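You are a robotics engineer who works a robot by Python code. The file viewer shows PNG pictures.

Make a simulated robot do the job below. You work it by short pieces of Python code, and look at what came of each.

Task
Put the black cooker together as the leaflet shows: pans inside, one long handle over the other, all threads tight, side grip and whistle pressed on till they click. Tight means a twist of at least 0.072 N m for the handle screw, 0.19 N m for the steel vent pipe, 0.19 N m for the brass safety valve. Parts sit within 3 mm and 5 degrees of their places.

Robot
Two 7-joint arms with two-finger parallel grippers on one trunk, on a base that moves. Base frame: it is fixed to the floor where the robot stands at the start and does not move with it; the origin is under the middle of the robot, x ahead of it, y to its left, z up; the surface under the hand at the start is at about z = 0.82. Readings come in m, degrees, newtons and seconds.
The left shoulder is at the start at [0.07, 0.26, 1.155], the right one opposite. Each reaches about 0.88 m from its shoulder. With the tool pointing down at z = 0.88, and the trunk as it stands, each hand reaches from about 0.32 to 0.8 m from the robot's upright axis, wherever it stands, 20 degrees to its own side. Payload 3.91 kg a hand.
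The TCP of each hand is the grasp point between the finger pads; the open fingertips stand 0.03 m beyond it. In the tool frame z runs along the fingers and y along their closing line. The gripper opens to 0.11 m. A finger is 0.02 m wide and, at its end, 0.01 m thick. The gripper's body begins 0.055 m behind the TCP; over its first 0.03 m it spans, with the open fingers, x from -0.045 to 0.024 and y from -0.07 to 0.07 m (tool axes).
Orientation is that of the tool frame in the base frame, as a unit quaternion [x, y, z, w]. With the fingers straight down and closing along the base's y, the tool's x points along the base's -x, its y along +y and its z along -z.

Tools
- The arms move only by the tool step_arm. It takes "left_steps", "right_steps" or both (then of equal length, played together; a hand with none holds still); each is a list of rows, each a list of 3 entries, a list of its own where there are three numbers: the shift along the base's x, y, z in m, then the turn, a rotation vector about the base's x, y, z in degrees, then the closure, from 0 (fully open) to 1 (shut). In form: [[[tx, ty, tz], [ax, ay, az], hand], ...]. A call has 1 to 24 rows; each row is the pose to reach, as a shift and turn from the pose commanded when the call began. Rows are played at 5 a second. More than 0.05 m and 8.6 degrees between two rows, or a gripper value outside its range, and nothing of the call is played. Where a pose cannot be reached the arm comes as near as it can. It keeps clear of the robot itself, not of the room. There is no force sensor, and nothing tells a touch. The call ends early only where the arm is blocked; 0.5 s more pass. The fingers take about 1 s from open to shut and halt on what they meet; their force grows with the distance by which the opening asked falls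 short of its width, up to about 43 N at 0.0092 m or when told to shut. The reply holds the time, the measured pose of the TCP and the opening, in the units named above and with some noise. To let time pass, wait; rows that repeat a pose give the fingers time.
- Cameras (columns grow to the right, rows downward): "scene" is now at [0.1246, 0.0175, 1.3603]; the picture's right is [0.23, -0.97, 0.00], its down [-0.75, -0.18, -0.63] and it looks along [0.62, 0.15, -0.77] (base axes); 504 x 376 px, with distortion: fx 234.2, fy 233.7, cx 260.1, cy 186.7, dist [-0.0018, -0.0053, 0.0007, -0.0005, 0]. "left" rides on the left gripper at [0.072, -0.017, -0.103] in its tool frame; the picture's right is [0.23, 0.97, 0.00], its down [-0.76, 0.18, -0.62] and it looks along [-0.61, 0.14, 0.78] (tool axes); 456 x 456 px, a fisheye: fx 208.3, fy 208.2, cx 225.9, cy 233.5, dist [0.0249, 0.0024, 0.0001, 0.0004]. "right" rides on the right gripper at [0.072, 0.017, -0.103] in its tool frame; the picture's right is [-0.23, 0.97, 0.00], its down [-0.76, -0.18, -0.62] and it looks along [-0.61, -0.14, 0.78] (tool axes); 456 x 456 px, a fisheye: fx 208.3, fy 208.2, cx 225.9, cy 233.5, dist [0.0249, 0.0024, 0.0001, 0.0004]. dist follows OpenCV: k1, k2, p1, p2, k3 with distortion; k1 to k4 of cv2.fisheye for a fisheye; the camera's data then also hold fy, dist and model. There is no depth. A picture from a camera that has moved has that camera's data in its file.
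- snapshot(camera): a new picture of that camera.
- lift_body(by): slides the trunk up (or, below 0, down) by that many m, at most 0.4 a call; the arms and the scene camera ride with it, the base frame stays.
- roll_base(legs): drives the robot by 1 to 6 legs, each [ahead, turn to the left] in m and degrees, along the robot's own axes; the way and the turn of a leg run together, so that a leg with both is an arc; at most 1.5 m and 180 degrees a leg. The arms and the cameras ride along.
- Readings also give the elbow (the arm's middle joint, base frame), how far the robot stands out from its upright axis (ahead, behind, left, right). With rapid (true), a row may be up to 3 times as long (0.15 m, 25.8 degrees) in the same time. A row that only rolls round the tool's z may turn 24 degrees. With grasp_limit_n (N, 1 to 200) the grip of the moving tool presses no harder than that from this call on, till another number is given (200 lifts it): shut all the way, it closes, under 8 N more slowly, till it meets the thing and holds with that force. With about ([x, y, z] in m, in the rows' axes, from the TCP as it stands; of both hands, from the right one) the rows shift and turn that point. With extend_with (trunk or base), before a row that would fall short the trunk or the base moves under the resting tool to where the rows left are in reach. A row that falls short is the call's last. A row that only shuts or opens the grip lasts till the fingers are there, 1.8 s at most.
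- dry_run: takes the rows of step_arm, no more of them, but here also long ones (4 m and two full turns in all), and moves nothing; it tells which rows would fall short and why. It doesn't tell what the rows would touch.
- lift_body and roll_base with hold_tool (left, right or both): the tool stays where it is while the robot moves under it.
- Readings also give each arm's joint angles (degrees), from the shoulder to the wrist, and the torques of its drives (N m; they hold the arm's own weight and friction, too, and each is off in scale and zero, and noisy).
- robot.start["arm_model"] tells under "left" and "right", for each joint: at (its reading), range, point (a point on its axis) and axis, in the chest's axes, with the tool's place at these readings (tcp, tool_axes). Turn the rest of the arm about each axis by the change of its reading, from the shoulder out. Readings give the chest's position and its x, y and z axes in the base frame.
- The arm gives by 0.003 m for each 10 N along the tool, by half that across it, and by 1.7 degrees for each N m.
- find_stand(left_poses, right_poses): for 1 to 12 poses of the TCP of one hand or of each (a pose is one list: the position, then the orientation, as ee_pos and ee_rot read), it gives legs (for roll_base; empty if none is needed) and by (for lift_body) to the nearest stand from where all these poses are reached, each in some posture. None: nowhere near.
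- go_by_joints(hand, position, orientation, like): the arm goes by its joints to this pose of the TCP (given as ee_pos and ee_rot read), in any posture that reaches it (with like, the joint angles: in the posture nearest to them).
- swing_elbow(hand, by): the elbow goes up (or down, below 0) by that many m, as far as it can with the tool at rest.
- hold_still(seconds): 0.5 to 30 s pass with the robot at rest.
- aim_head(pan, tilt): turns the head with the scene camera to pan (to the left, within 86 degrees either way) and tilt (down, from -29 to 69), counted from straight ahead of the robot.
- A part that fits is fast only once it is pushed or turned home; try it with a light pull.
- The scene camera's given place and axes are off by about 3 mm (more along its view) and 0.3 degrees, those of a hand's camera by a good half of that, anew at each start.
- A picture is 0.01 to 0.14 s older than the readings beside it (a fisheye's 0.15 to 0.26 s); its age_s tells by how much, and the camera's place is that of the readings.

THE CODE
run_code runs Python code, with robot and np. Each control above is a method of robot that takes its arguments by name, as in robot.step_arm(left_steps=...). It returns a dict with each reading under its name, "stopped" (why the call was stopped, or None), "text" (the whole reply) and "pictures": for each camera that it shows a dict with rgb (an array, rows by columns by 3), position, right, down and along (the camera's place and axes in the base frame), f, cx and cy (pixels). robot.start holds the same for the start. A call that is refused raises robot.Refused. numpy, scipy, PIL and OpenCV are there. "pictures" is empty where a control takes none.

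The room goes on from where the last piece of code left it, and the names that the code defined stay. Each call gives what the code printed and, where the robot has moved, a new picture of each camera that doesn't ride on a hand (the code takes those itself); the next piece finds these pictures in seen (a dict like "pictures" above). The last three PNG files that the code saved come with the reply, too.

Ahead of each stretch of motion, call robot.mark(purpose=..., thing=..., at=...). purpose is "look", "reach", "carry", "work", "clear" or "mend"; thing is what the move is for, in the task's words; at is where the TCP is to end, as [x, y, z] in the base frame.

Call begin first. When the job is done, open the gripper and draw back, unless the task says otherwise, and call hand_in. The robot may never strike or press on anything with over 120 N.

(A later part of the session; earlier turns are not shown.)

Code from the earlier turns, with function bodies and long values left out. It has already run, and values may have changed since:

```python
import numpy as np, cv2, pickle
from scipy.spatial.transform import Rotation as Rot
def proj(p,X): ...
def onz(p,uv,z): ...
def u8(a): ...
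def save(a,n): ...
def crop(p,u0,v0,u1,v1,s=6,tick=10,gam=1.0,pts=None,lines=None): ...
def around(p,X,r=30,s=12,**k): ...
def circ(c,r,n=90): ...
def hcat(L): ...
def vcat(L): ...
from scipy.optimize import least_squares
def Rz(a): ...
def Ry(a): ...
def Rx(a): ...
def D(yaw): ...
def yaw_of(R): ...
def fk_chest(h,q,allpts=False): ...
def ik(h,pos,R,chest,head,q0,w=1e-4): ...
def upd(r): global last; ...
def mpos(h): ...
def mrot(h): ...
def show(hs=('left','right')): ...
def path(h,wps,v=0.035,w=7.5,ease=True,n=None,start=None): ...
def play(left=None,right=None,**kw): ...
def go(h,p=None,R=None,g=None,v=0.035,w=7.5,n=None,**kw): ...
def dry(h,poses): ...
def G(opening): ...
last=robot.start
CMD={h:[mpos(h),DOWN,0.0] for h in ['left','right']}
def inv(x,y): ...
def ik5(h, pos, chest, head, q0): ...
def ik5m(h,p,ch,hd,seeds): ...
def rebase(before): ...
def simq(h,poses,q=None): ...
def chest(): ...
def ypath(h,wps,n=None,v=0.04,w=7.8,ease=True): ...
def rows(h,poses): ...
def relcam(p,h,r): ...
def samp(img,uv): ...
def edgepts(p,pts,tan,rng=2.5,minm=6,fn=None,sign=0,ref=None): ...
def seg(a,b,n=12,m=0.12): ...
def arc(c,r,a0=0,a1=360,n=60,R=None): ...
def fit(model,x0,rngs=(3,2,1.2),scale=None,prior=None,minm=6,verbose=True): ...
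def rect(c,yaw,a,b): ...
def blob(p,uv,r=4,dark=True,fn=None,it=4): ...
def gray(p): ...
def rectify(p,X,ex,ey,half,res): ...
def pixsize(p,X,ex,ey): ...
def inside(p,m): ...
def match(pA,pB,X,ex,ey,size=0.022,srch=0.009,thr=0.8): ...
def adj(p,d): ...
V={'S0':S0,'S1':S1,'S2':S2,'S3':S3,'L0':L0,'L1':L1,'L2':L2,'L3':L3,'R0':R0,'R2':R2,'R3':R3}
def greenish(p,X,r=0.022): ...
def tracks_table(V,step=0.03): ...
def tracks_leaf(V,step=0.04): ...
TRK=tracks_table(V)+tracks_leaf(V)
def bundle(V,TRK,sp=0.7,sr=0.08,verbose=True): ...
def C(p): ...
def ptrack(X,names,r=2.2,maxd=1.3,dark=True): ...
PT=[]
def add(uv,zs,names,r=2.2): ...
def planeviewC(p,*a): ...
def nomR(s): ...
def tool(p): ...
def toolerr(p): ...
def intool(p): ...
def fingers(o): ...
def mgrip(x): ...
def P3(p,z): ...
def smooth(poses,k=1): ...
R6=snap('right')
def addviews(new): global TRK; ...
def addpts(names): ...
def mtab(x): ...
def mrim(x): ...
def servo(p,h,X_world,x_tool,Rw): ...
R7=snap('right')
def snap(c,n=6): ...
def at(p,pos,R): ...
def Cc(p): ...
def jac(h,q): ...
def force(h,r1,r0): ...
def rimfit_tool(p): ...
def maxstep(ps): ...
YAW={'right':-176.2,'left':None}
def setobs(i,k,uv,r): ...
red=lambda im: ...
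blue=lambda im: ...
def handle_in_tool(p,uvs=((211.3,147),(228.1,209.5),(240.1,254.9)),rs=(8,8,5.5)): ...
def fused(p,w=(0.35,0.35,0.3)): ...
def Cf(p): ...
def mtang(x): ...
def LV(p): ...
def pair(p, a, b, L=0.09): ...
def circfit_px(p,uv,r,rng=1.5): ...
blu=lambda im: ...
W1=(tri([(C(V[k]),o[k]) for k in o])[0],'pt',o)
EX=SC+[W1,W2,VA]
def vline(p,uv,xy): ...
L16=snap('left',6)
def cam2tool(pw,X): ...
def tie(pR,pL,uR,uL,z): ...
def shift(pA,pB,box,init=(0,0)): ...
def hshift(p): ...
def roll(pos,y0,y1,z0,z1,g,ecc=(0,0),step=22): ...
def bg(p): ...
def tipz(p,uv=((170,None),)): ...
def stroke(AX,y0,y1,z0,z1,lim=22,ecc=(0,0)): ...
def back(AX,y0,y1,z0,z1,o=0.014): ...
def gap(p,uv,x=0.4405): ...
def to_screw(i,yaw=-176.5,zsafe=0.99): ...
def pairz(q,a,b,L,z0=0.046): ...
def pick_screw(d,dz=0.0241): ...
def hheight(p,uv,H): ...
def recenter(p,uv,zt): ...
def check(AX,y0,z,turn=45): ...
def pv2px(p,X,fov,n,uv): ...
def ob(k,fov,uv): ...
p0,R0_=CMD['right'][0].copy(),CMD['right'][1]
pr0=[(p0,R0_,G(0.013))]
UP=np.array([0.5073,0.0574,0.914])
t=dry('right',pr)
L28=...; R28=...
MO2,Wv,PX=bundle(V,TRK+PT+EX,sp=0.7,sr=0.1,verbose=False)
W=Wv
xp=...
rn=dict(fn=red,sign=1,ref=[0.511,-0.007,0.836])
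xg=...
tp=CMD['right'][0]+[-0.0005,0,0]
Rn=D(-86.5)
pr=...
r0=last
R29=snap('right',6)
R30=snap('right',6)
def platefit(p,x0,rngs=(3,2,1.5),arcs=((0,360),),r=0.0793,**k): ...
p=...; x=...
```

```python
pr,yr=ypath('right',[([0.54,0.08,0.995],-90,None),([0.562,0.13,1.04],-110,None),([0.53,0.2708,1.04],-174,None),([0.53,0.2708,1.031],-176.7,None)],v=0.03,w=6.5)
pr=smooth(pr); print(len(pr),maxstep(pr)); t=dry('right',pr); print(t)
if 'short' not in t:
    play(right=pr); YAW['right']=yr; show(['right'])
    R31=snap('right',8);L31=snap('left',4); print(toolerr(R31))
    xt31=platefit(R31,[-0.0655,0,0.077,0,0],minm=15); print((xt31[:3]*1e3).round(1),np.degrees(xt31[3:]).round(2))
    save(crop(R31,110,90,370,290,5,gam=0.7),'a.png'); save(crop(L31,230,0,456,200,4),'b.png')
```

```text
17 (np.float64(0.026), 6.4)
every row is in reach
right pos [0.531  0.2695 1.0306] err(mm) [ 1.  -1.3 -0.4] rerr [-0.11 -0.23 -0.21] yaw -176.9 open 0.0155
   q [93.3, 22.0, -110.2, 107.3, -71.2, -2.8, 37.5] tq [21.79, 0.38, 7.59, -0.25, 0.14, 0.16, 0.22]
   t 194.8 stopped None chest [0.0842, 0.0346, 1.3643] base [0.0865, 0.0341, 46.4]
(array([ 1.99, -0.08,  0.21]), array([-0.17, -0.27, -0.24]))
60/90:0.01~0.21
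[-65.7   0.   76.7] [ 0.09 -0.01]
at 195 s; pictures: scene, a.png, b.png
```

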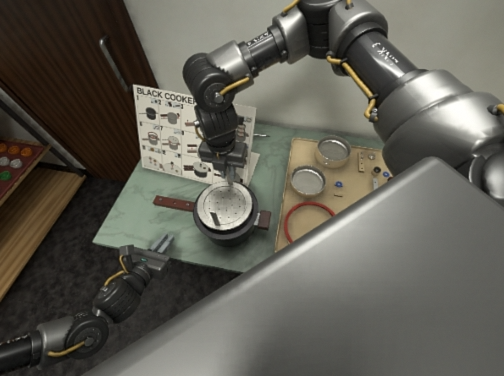

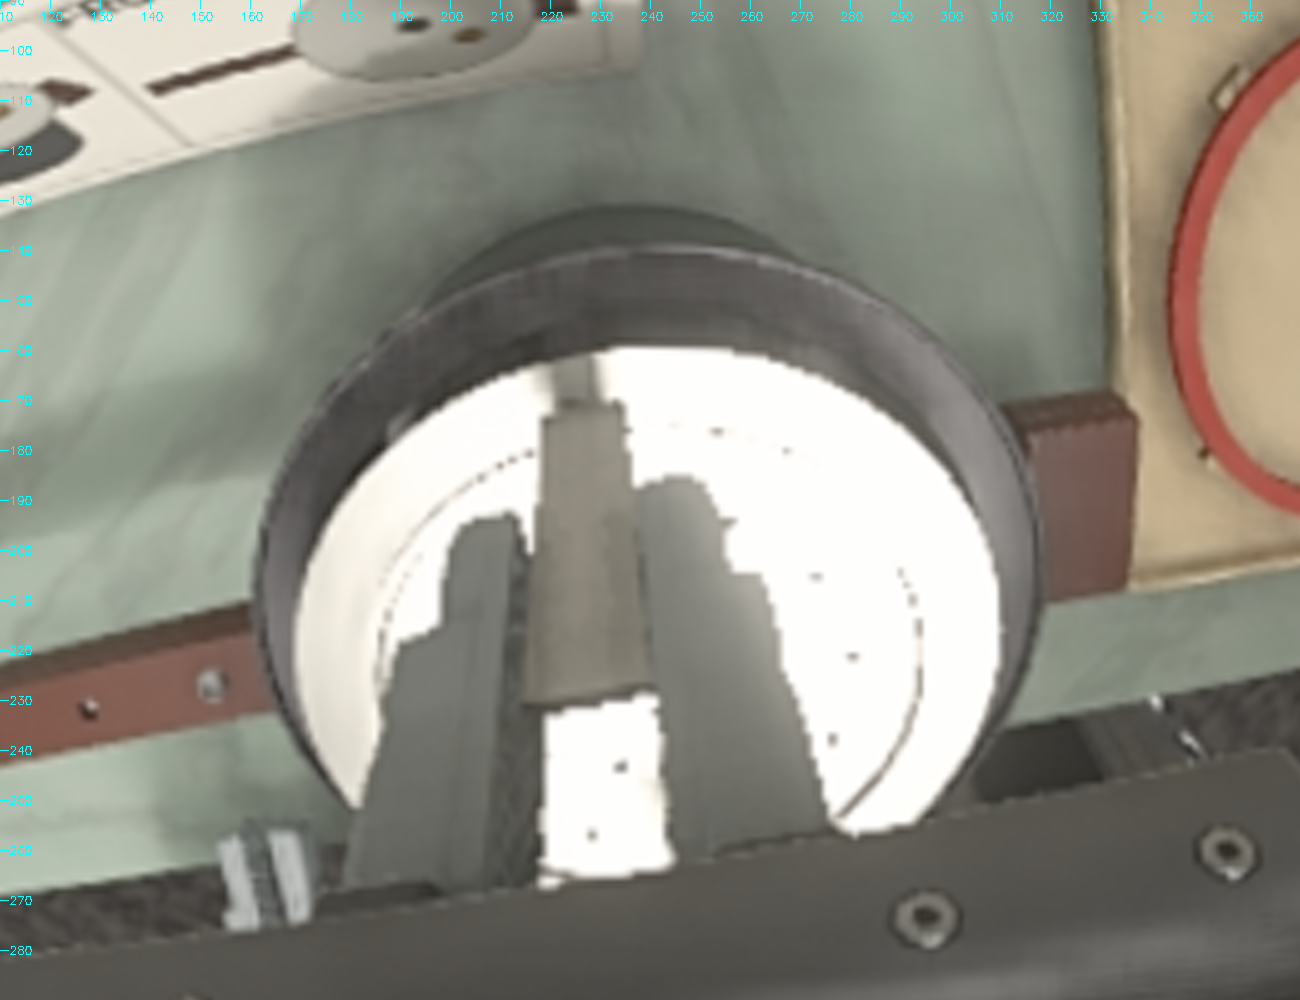

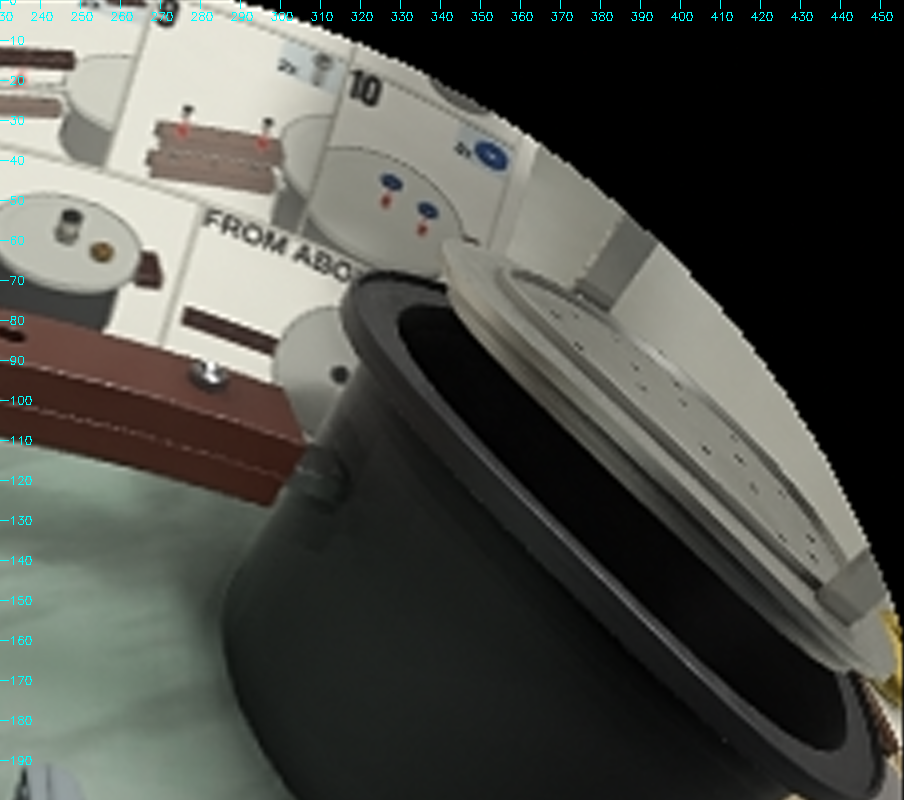

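```python
# rim geometry from the earlier close views (pot then at 0.4626,0.2642)
p6,p7=Cc(R6),Cc(R7)
def prof(p,c,z,ang,rs):
    d=np.array([np.cos(np.radians(ang)),np.sin(np.radians(ang)),0]); return samp(np.asarray(p['rgb'],np.float32),proj(p,np.array([c[0],c[1],z])+rs[:,None]*d)).mean(1)
rs=np.arange(0.080,0.103,0.001); print(prof(p6,(0.4628,0.264),0.9325,-60,rs).round(0))
q=intool(R31)
xr=fit(lambda x:[(q,)+arc([x[0],x[1],0.0955],x[2],a,b,25) for a,b in ((35,120),(-120,-35))],[-0.0655,0,0.099],rngs=(3,2,1.5)); print(xr*1e3)
pl_=LV(L31)
xr2=fit(lambda x:[(pl_,)+arc([x[0],x[1],0.9322],0.082,85,290,50)],[0.4645,0.267],rngs=(3,2,1.5),minm=3); print(xr2)
xp2=fit(lambda x:[(pl_,)+arc(x[:3],0.0793,60,250,50)],[0.4645,0.267,0.954],rngs=(3,2,1.5),minm=3); print(xp2)
save(hcat([crop(q,150,125,330,275,4.5,gam=0.7,lines=[circ([xr[0],xr[1],0.0955],xr[2])]),crop(pl_,310,50,456,200,4.5,gam=0.6,lines=[circ([xr2[0],xr2[1],0.9322],0.082),circ(xp2,0.0793)])]),'a.png')
```

```text
[ 79.  64.  93. 102. 101. 103. 102. 104. 105. 105. 104. 104. 105.  91.
  75.  96.  91. 107. 109. 111. 113. 114. 112.]
19/25:-0.06~0.56 19/25:-0.10~0.46
[-67.0716654    1.53708232  95.74297828]
47/50:-0.12~0.51
[0.460298   0.26825313]
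32/50:0.01~0.32
[0.46324266 0.26688647 0.95412181]
at 195 s; pictures: a.png
```

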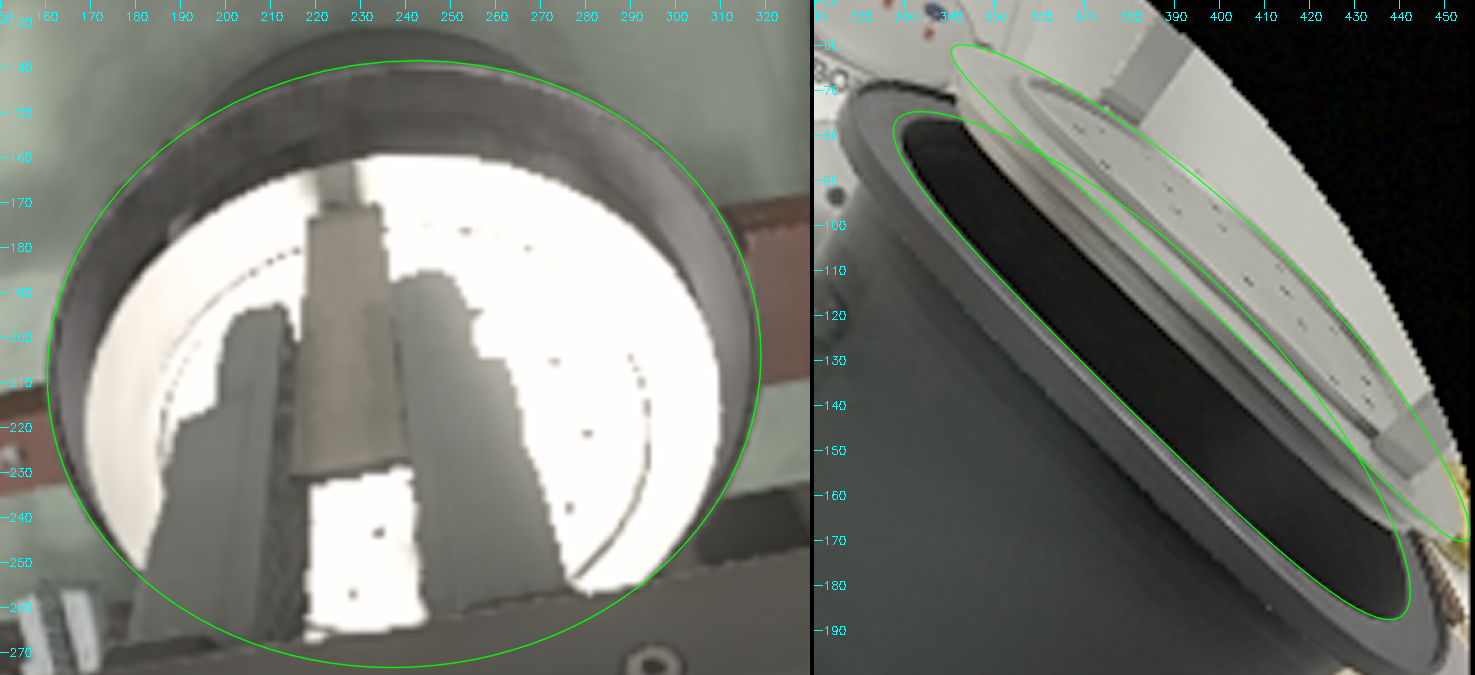

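```python
def mpot(x):
    # tool frame; x = cx,cy,z_top,r
    return [(q,)+arc([x[0],x[1],x[2]],x[3],a,b,20)+(dict(ref=[x[0],x[1],x[2]],sign=1),) for a,b in ((50,78),(108,125),(-125,-112),(-72,-50))]
xr=fit(mpot,[-0.066,0.001,0.0965,0.0965],prior=[1,1,0.0005,0.001],rngs=(2.5,2,1.5)); print(xr*1e3)
hc=onz(q,blob(R31,(128,231.7),3.5),0.1235); print('hole',hc*1e3,'centre from hole (y)',hc[1]*1e3+170)
print('grip end',onz(q,[(337.3,175),(335.8,207.5)],0.1235)*1e3)
print('left: hole',onz(LV(L28),(231.8,83.5),0.9075),'earlier',onz(LV(L16),(235,84.4),0.9075))
save(crop(q,150,125,345,275,7,gam=0.7,lines=[circ(xr[:3],xr[3])]),'a.png')
```

```text
4/20:-0.04~0.29 15/20:-0.02~0.16 1/20:1.09~0.00 18/20:0.06~0.42
[-64.24198824   3.39157639  96.55140924  96.02160147]
hole [ -68.6990637  -169.44375305  123.5       ] centre from hole (y) 0.5562469501634837
grip end [[-44.64682235 134.27186163 123.5       ]
 [-94.86821628 135.11669441 123.5       ]]
left: hole [0.45205868 0.43499157 0.9075    ] earlier [0.45170941 0.43216223 0.9075    ]
at 195 s; pictures: a.png
```

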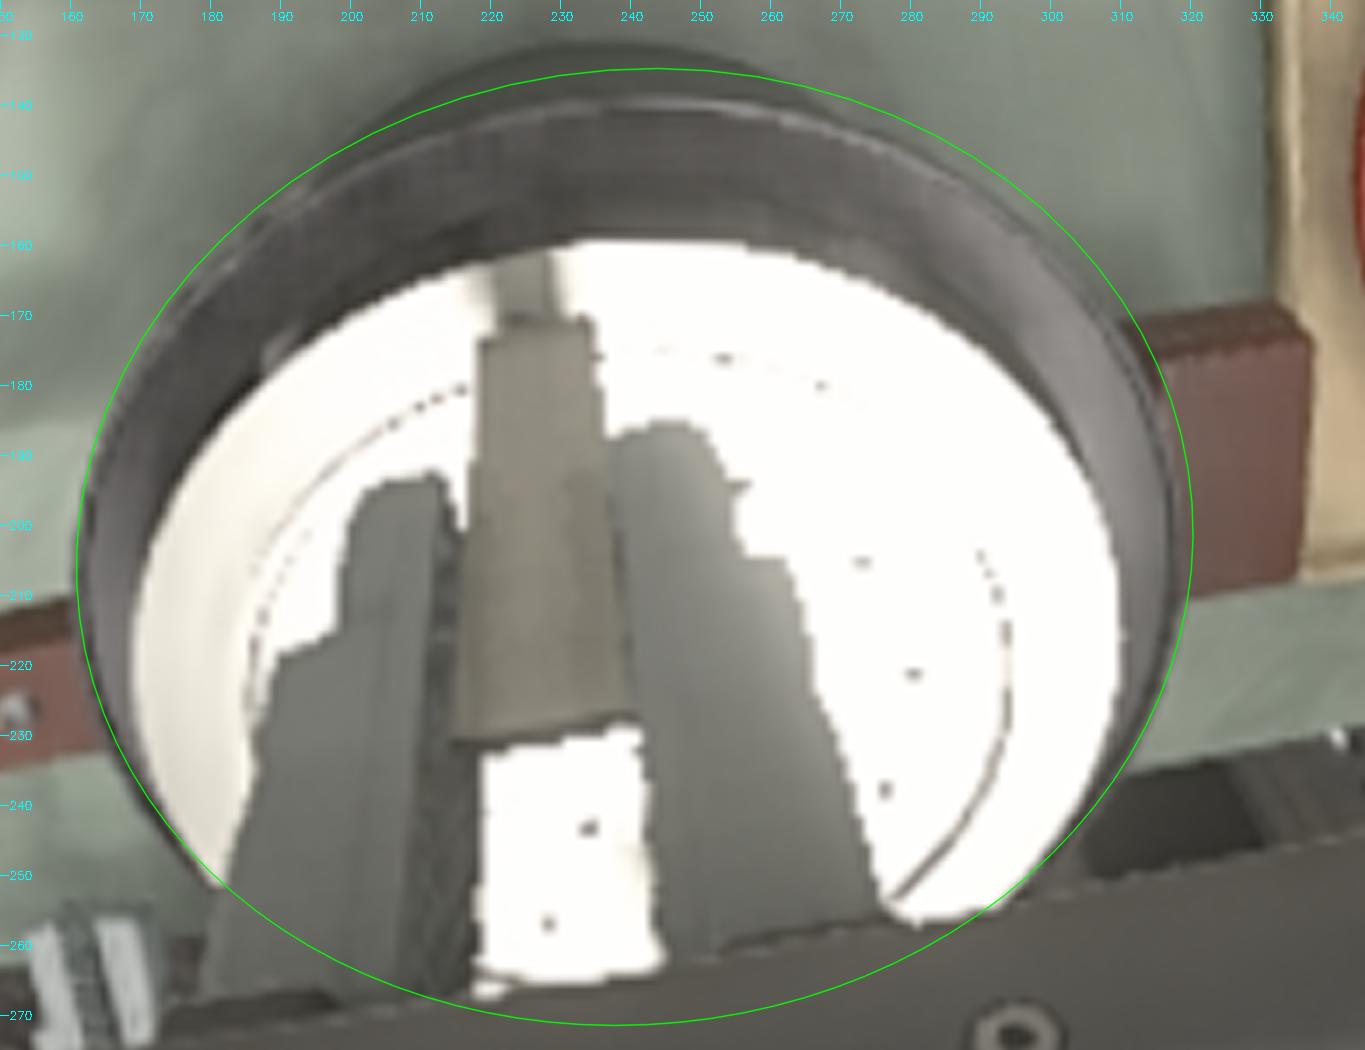

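```python
def circle_pts(p,uv,x0,r,zs=0.001,rs=0.0005):
    uv=np.array(uv,float)
    def f(x):
        P=onz(p,uv,x[2]); return np.r_[(np.linalg.norm(P[:,:2]-x[:2],axis=1)-x[3])/0.0003,(x[2]-x0[2])/zs,(x[3]-r)/rs]
    s=least_squares(f,np.r_[x0,r],x_scale=1e-3); return s.x,(s.fun*0.3).round(2)
x,res=circle_pts(q,[(244,139.3),(225,141),(265,141.5),(190,155.3),(290,153.3),(161.2,210),(317.8,202),(304.5,165.3),(170,177.5)],[-0.067,0,0.096],0.095); print((x*1e3).round(1),res)
x2,res=circle_pts(pl_,[(329.7,81),(331.5,77.3),(338,76.5),(441.5,182),(440,186),(434,186.7),(440.5,174)],[0.462,0.267,0.931],0.082,zs=0.003); print(x2.round(4),res)
```

```text
[-66.9   1.6  96.2  94.9] [-0.38 -0.41  0.28  0.3  -0.17  0.06 -0.41  0.74 -0.08  0.06 -0.08]
[0.4637 0.2639 0.9304 0.082 ] [-0.15 -0.07  0.2  -0.11 -0.05  0.21 -0.02 -0.06 -0.01]
at 195 s; pictures: none, as the robot has not moved
```

```python
r0=last; tp=CMD['right'][0]+[-0.0008,-0.002,0]; Rn=D(-176.5)
pr=[(P3(tp,z),Rn,1.0) for z in (1.028,1.021,1.012,1.0,0.984,0.966,0.948,0.934,0.924,0.919)]
play(right=pr); show(['right']); r1=last
R32=snap('right',6); x=platefit(R32,[-0.0655,0,0.077,0,0],minm=15,arcs=((80,280),)); print((x[:3]*1e3).round(1),np.degrees(x[3:]).round(2))
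save(crop(R32,60,90,420,290,3.8,gam=0.6),'a.png')
```

```text
right pos [0.5304 0.2686 0.9184] err(mm) [ 1.2 -0.2 -0.6] rerr [-0.23 -0.01  0.05] yaw -176.4 open 0.0155
   q [81.4, 19.5, -115.5, 95.9, -62.7, -10.8, 28.3] tq [22.51, 1.47, 6.82, 0.89, 0.17, 0.24, 0.25]
   t 197.2 stopped None chest [0.0853, 0.0359, 1.3639] base [0.0865, 0.0341, 46.4]
14/50:-0.01~0.11
[-64.6   0.3  76.8] [ 0.48 -1.14]
at 197 s; pictures: scene, a.png
```

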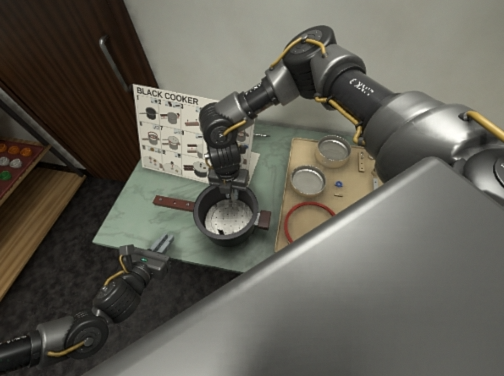

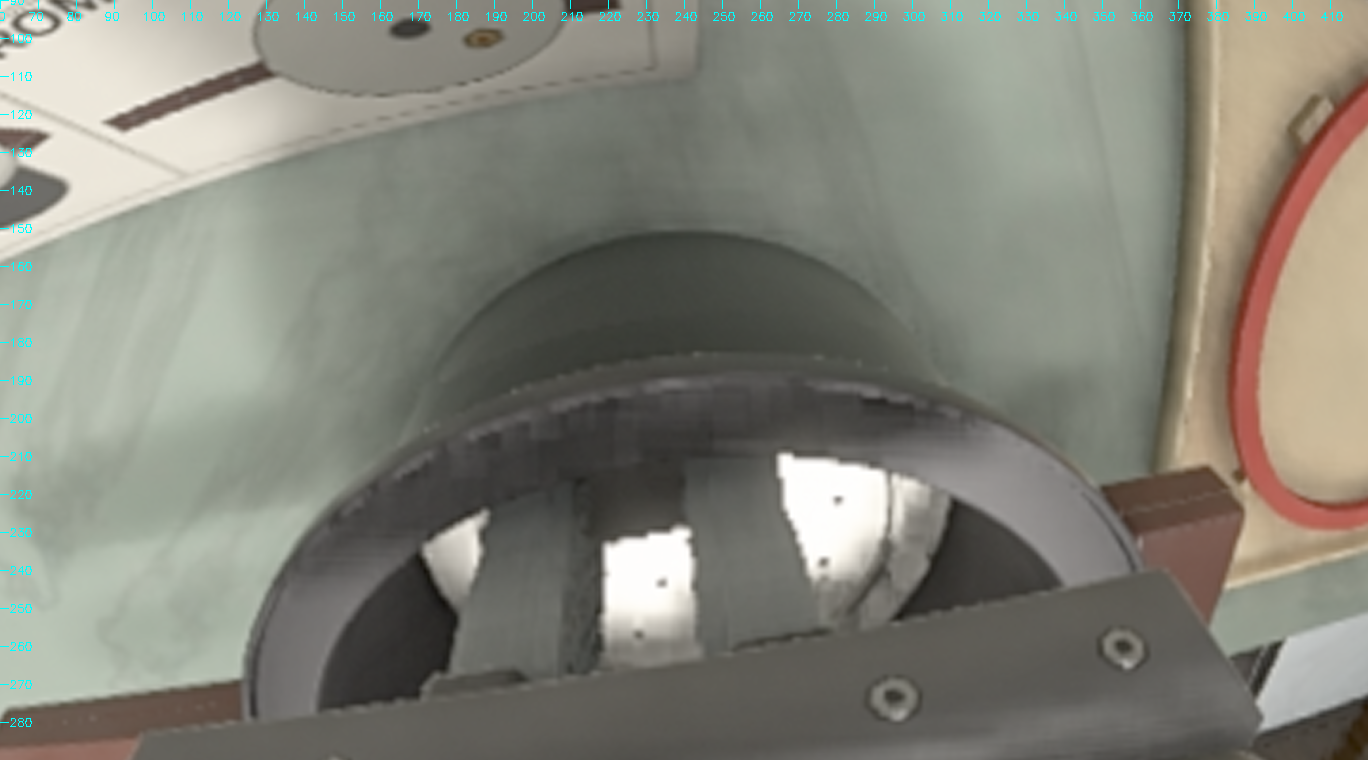

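```python
for zs in ((0.9155,0.9135),(0.9115,),(0.9095,)):
    play(right=[(P3(tp,z),Rn,1.0) for z in zs]); F=force('right',last,r1)
    print(zs,mpos('right'),((mpos('right')-CMD['right'][0])*1e3).round(1),F,last['right_joint torques'])
    if F[2]<-3.5: break
def panfit(ks,x0,**k): return fit(lambda x:[(W[k_],)+arc(x[:3],x[3],n=72) for k_ in ks],x0,**k)
white=lambda im:im[...,2]
pa=fit(lambda x:[(W[k],)+arc(x[:3],x[3],n=72)+(dict(fn=white,sign=-1,ref=x[:3]),) for k in ('R28','R11','R3','S1')],[0.687,0.037,0.856,0.0615],rngs=(6,4,2,1.5)); print('single',pa)
pb=fit(lambda x:[(W[k],)+arc(x[:3],x[3],n=72)+(dict(fn=white,sign=-1,ref=x[:3]),) for k in ('R28','R11','R3','S1')],[0.83,-0.037,0.883,0.0615],rngs=(6,4,2,1.5)); print('stack',pb)
save(vcat([hcat([around(W[k],x[:3],62,3.7,lines=[circ(x[:3],x[3])]) for k in ('R28','R11','R3')]) for x in (pa,pb)]),'a.png')
```

```text
(0.9155, 0.9135) [0.5313 0.2691 0.9128] [ 2.1  0.3 -0.7] [-0.3  0.5 -0.6] [22.25, 1.08, 6.99, 0.89, 0.23, 0.19, 0.23]
(0.9115,) [0.5305 0.2688 0.9132] [1.3 0.  1.7] [ 0.7  0.6 -5.8] [20.5, 1.83, 5.74, 0.17, 0.2, 0.15, 0.21]
53/72:0.01~0.24 50/72:-0.08~0.28 53/72:0.09~0.29 44/72:-0.89~0.40
single [0.68265547 0.03497795 0.85676807 0.06415428]
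51/72:-0.41~0.33 39/72:0.10~0.24 60/72:-0.02~0.26 10/72:-0.95~0.20
stack [ 0.83177757 -0.03812244  0.88279293  0.06391593]
at 198 s; pictures: scene, a.png
```

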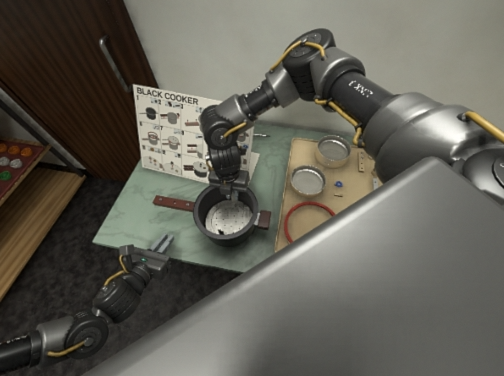

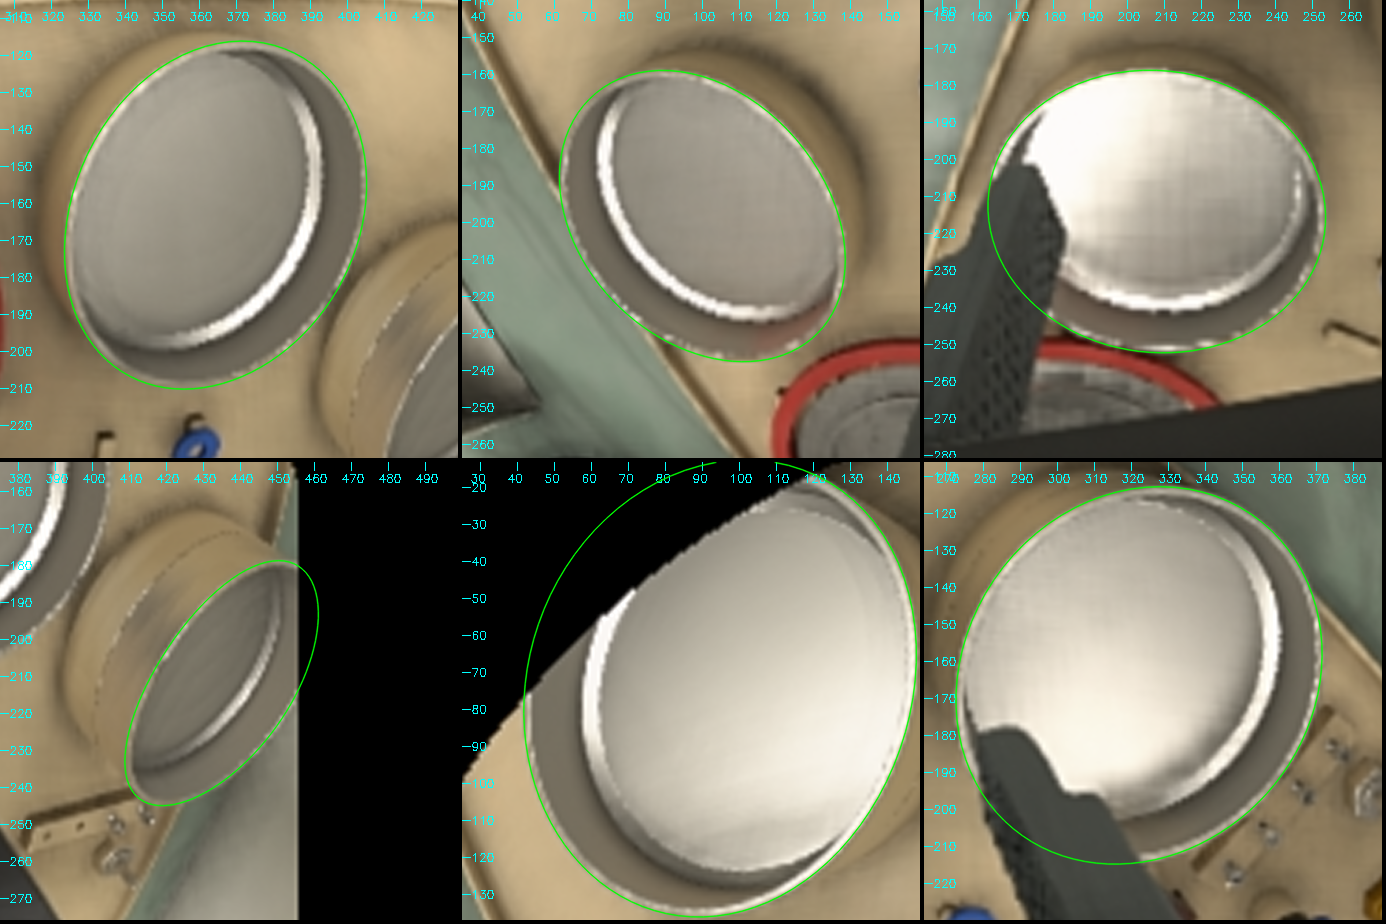

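```python
pr0=[(P3(tp,0.9128),Rn,G(0.019)),(P3(tp,0.9128),Rn,G(0.02)),(P3(tp,0.9128),Rn,G(0.02))]
PA=np.array([0.6827,0.035,0.856])
pr=pr0+smooth(path('right',[(P3(tp,0.975),Rn,G(0.02)),([0.575,0.19,0.995],Rn,G(0.045)),(P3(PA+[-0.01,0.015,0],0.95),Rn,G(0.085)),(P3(PA+[-0.0005,0.001,0],0.905),Rn,G(0.09))],start=pr0[-1],v=0.032))
print(len(pr),maxstep(pr))
robot.mark(purpose='reach',thing='pan',at=[0.683,0.035,0.868])
play(right=pr); YAW['right']=-176.5; show(['right'])
R33=snap('right',6); S33=snap('scene',6); L33=snap('left',6)
def panin(p,x0,r=0.064,arcs=((0,360),),tilt=False,**k):
    q=intool(p)
    def m(x):
        R=Rot.from_rotvec([x[3],x[4],0]); return [(q,)+arc(x[:3],r,a,b,int((b-a)/4),R)+(dict(fn=white,sign=-1,ref=x[:3]),) for a,b in arcs]
    return fit(m,list(x0)+[0,0],prior=[1,1,1]+([1,1] if tilt else [1e-4,1e-4]),**k)
x=panin(R33,[0,0,0.049],rngs=(4,3,2,1.5)); print(x*1e3)
save(crop(intool(R33),90,80,370,290,4.5,lines=[circ(x[:3],0.064)]),'a.png'); save(crop(S33,180,170,280,260,9),'b.png')
```

```text
17 (np.float64(0.03), 0.0)
right pos [0.6823 0.0358 0.9044] err(mm) [ 0.1 -0.2 -0.6] rerr [-0.12  0.11 -0.29] yaw -176.8 open 0.0921
   q [82.2, 58.2, -122.4, 102.9, -52.4, -11.9, -5.2] tq [16.58, 2.68, 5.61, 0.68, 0.11, 0.06, 0.27]
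   t 202.3 stopped None chest [0.0854, 0.0358, 1.3616] base [0.0865, 0.0341, 46.4]
78/90:-0.00~0.18
[-2.09580868e+00 -9.39852013e-01  4.94256060e+01 -1.01989787e-03
 -4.01105025e-03]
at 202 s; pictures: scene, a.png, b.png
```

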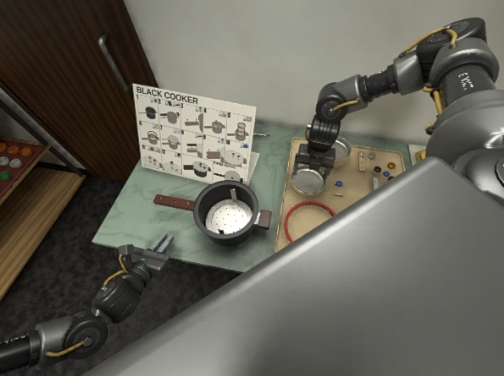

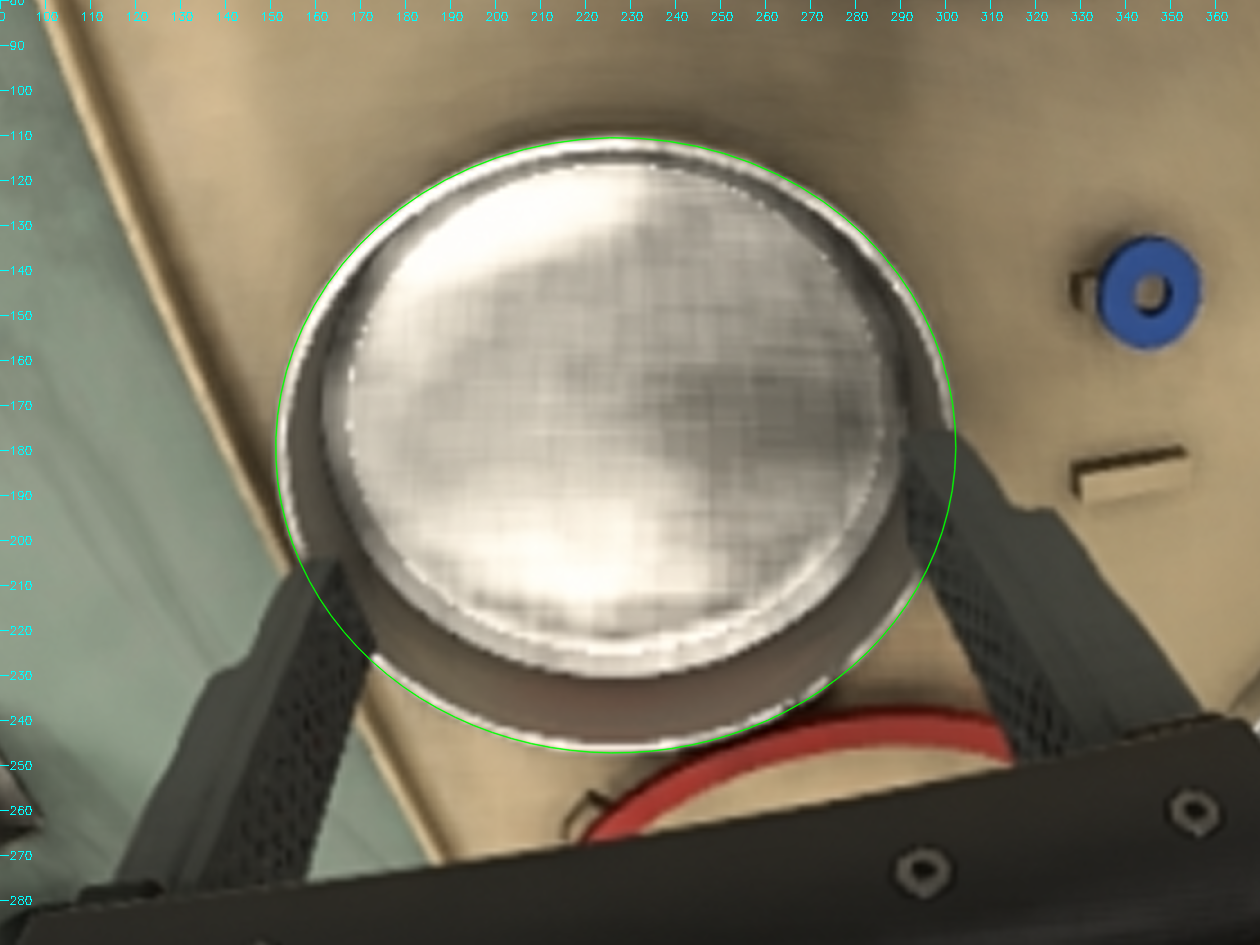

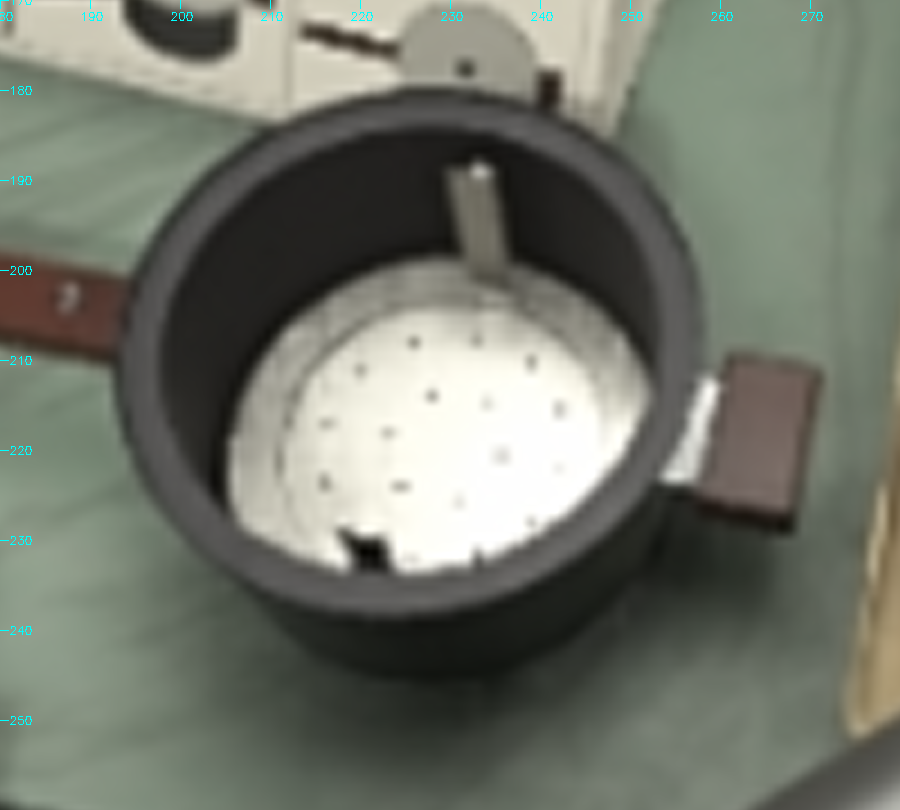

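```python
def take_pan(x,zin=0.0125):
    Rr=CMD['right'][1]; z0=CMD['right'][0][2]; tg=CMD['right'][0]+Rr.apply([x[0],x[1],x[2]-zin])
    pr=[(P3(tg,z0+f*(tg[2]-z0)),Rr,G(0.09)) for f in (0.2,0.5,0.8,0.96,1)]+[(tg,Rr,0.0)]*3
    play(right=pr); print('spread',last['right_opening'],mpos('right')); return tg
tg=take_pan(x); r0=last; R34=snap('right',4)
if last['right_opening']<0.108:
    robot.mark(purpose='carry',thing='pan',at=[0.464,0.265,0.879])
    play(right=[(P3(tg,tg[2]+dz),Rn,0.0) for dz in (0.003,0.01,0.02,0.03)]); print(last['right_opening'],force('right',last,r0))
R35=snap('right',6)
for p in (R34,R35):
    xx=panin(p,[0,0,0.0125],rngs=(4,3,2,1.5),tilt=True); print((xx[:3]*1e3).round(1),np.degrees(xx[3:]).round(2))
save(hcat([crop(intool(p),100,90,370,290,2.7,lines=[circ(xx[:3],0.064)]) for p in (R34,R35)]),'a.png')
```

```text
spread 0.1022 [0.6813 0.036  0.8668]
0.1022 [-0.   1.4 -1.5]
58/90:-0.00~0.36
[ 0.2 -0.3 13.4] [ 0.11 -1.15]
55/90:0.08~0.29
[ 0.2 -0.5 13.6] [-0.28 -1.52]
at 214 s; pictures: scene, a.png
```

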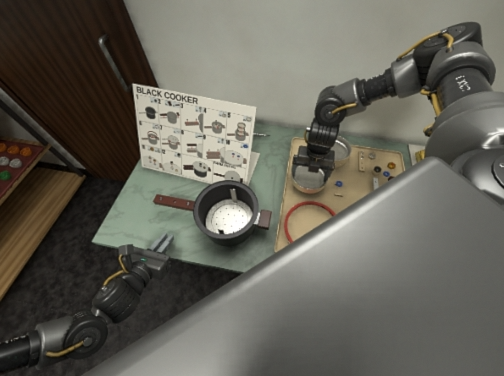

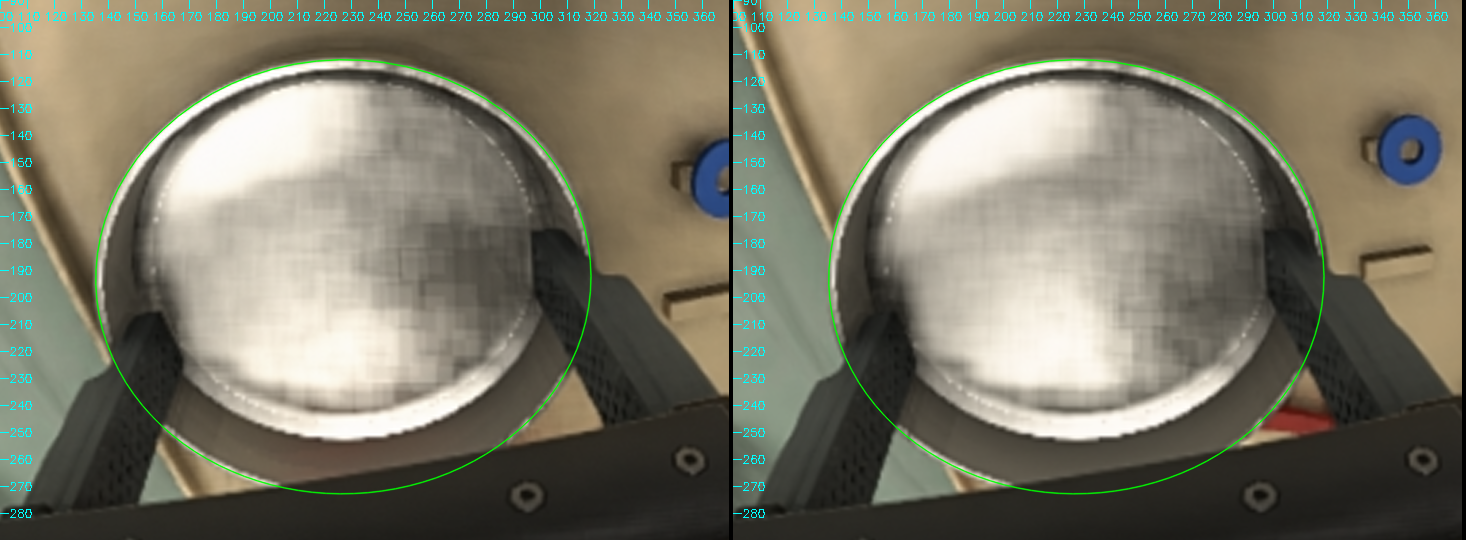

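```python
POT=np.array([0.4637,0.265,0])
def carry_pan(via):
    pr=smooth(path('right',via+[([0.55,0.16,1.005],Rn,0.0),(P3(POT+[0.005,-0.01,0],1.0),Rn,0.0),(P3(POT,0.985),Rn,0.0)],v=0.036))
    print(len(pr),maxstep(pr)); play(right=pr); show(['right'])
carry_pan([([0.66,0.045,0.955],Rn,0.0)])
R36=snap('right',8); L36=snap('left',4)
xx=panin(R36,[0,0,0.0135],rngs=(3,2,1.5),tilt=True); print((xx[:3]*1e3).round(1),np.degrees(xx[3:]).round(2))
save(crop(intool(R36),90,60,370,290,5,gam=0.7,lines=[circ([0,0,0.05],0.095)]),'a.png'); save(crop(L36,300,0,456,200,4,gam=0.7),'b.png')
```

```text
12 (np.float64(0.035), 0.0)
right pos [0.465  0.265  0.9849] err(mm) [ 1.3  0.  -0.1] rerr [ 0.   -0.11 -0.41] yaw -176.9 open 0.1022
   q [88.2, 15.3, -112.3, 111.5, -69.3, -9.8, 47.7] tq [20.99, 1.16, 6.69, 0.69, 0.25, 0.08, 0.23]
   t 219.3 stopped None chest [0.0852, 0.0363, 1.3589] base [0.0865, 0.0341, 46.4]
61/90:-0.02~0.39
[ 0.4 -0.  12. ] [-0.3  -0.12]
at 224 s; pictures: scene, a.png, b.png
```

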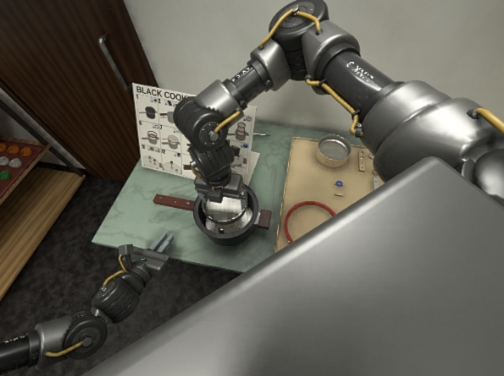

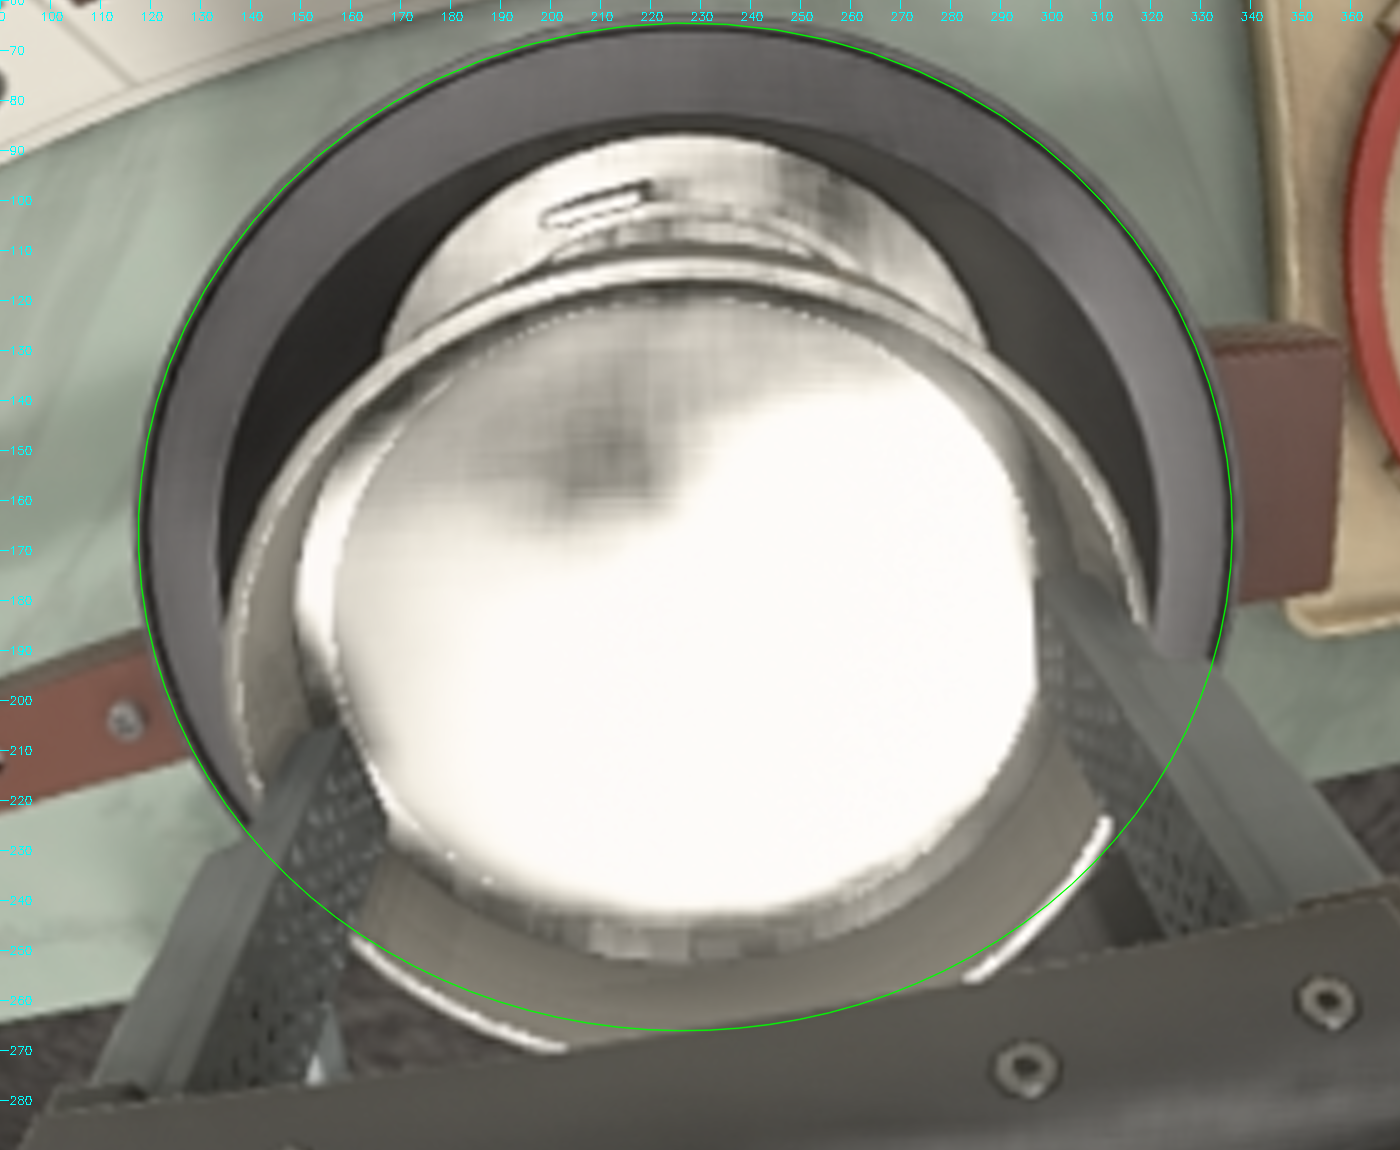

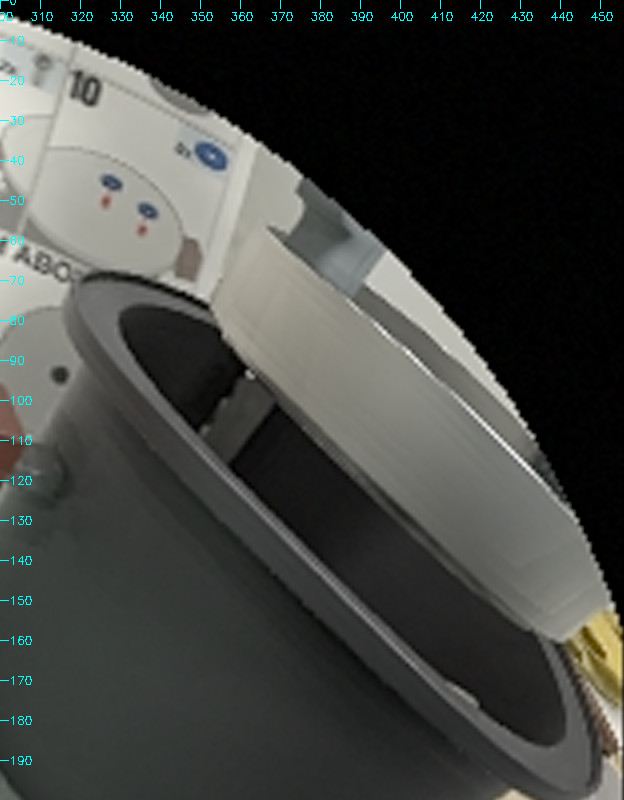

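```python
q=intool(R36)
xr=fit(lambda x:[(q,)+arc(x[:3],0.082,-75,95,60)],[0,0,0.0545],rngs=(3,2,1.5),minm=3); print('rim',(xr*1e3).round(1))
xq=fit(lambda x:[(q,)+arc([x[0],x[1],0.149],0.0793,-40,65,50)],[0,0],rngs=(3,2,1.5),minm=10); print('plate',(xq*1e3).round(1))
print('upright',(onz(q,(209.3,100.8),0.061)*1e3).round(1))
d=(xq+0)*1.0
tp=CMD['right'][0]+Rn.apply([d[0]-0.0003,d[1],0]); print(tp); r0=last
if np.abs(d).max()<0.003:
    play(right=[(P3(tp,z),Rn,0.0) for z in (0.98,0.968,0.952,0.934,0.916,0.90,0.89,0.885)]); r1=last; print(mpos('right'),last['right_opening'],last['right_joint torques'])
    for zs in ((0.8815,0.8795),(0.8775,),(0.8755,)):
        play(right=[(P3(tp,z),Rn,0.0) for z in zs]); F=force('right',last,r1)
        print(zs,mpos('right'),((mpos('right')-CMD['right'][0])*1e3).round(1),F,last['right_opening'])
        if F[2]<-3.5: break
    R37=snap('right',2); xx=panin(R37,[0,0,0.0135],rngs=(3,2,1.5),tilt=True); print((xx[:3]*1e3).round(1),np.degrees(xx[3:]).round(2))
    save(crop(intool(R37),60,30,400,290,4,gam=0.7),'a.png')
```

```text
59/60:0.00~0.17
rim [ 0.1  0.7 53.2]
50/50:0.00~0.11
plate [1.3 0.9]
upright [69.8  2.4 61. ]
[0.46472781 0.26416683 0.985     ]
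[0.4666 0.2646 0.8852] 0.1022 [21.2, 0.43, 6.41, 1.42, 0.1, 0.19, 0.25]
(0.8815, 0.8795) [0.466  0.2638 0.879 ] [ 1.3 -0.4 -0.5] [-0.2  0.8 -1.8] 0.1022
(0.8775,) [0.4655 0.265  0.8778] [0.8 0.8 0.3] [-0.4  0.2 -1.5] 0.1022
(0.8755,) [0.4653 0.2649 0.8777] [0.6 0.7 2.2] [ 0.1 -0.5 -8.6] 0.1022
56/90:-0.06~0.63
[-0.   0.1 14.1] [ 1.02 -0.78]
at 232 s; pictures: scene, a.png
```

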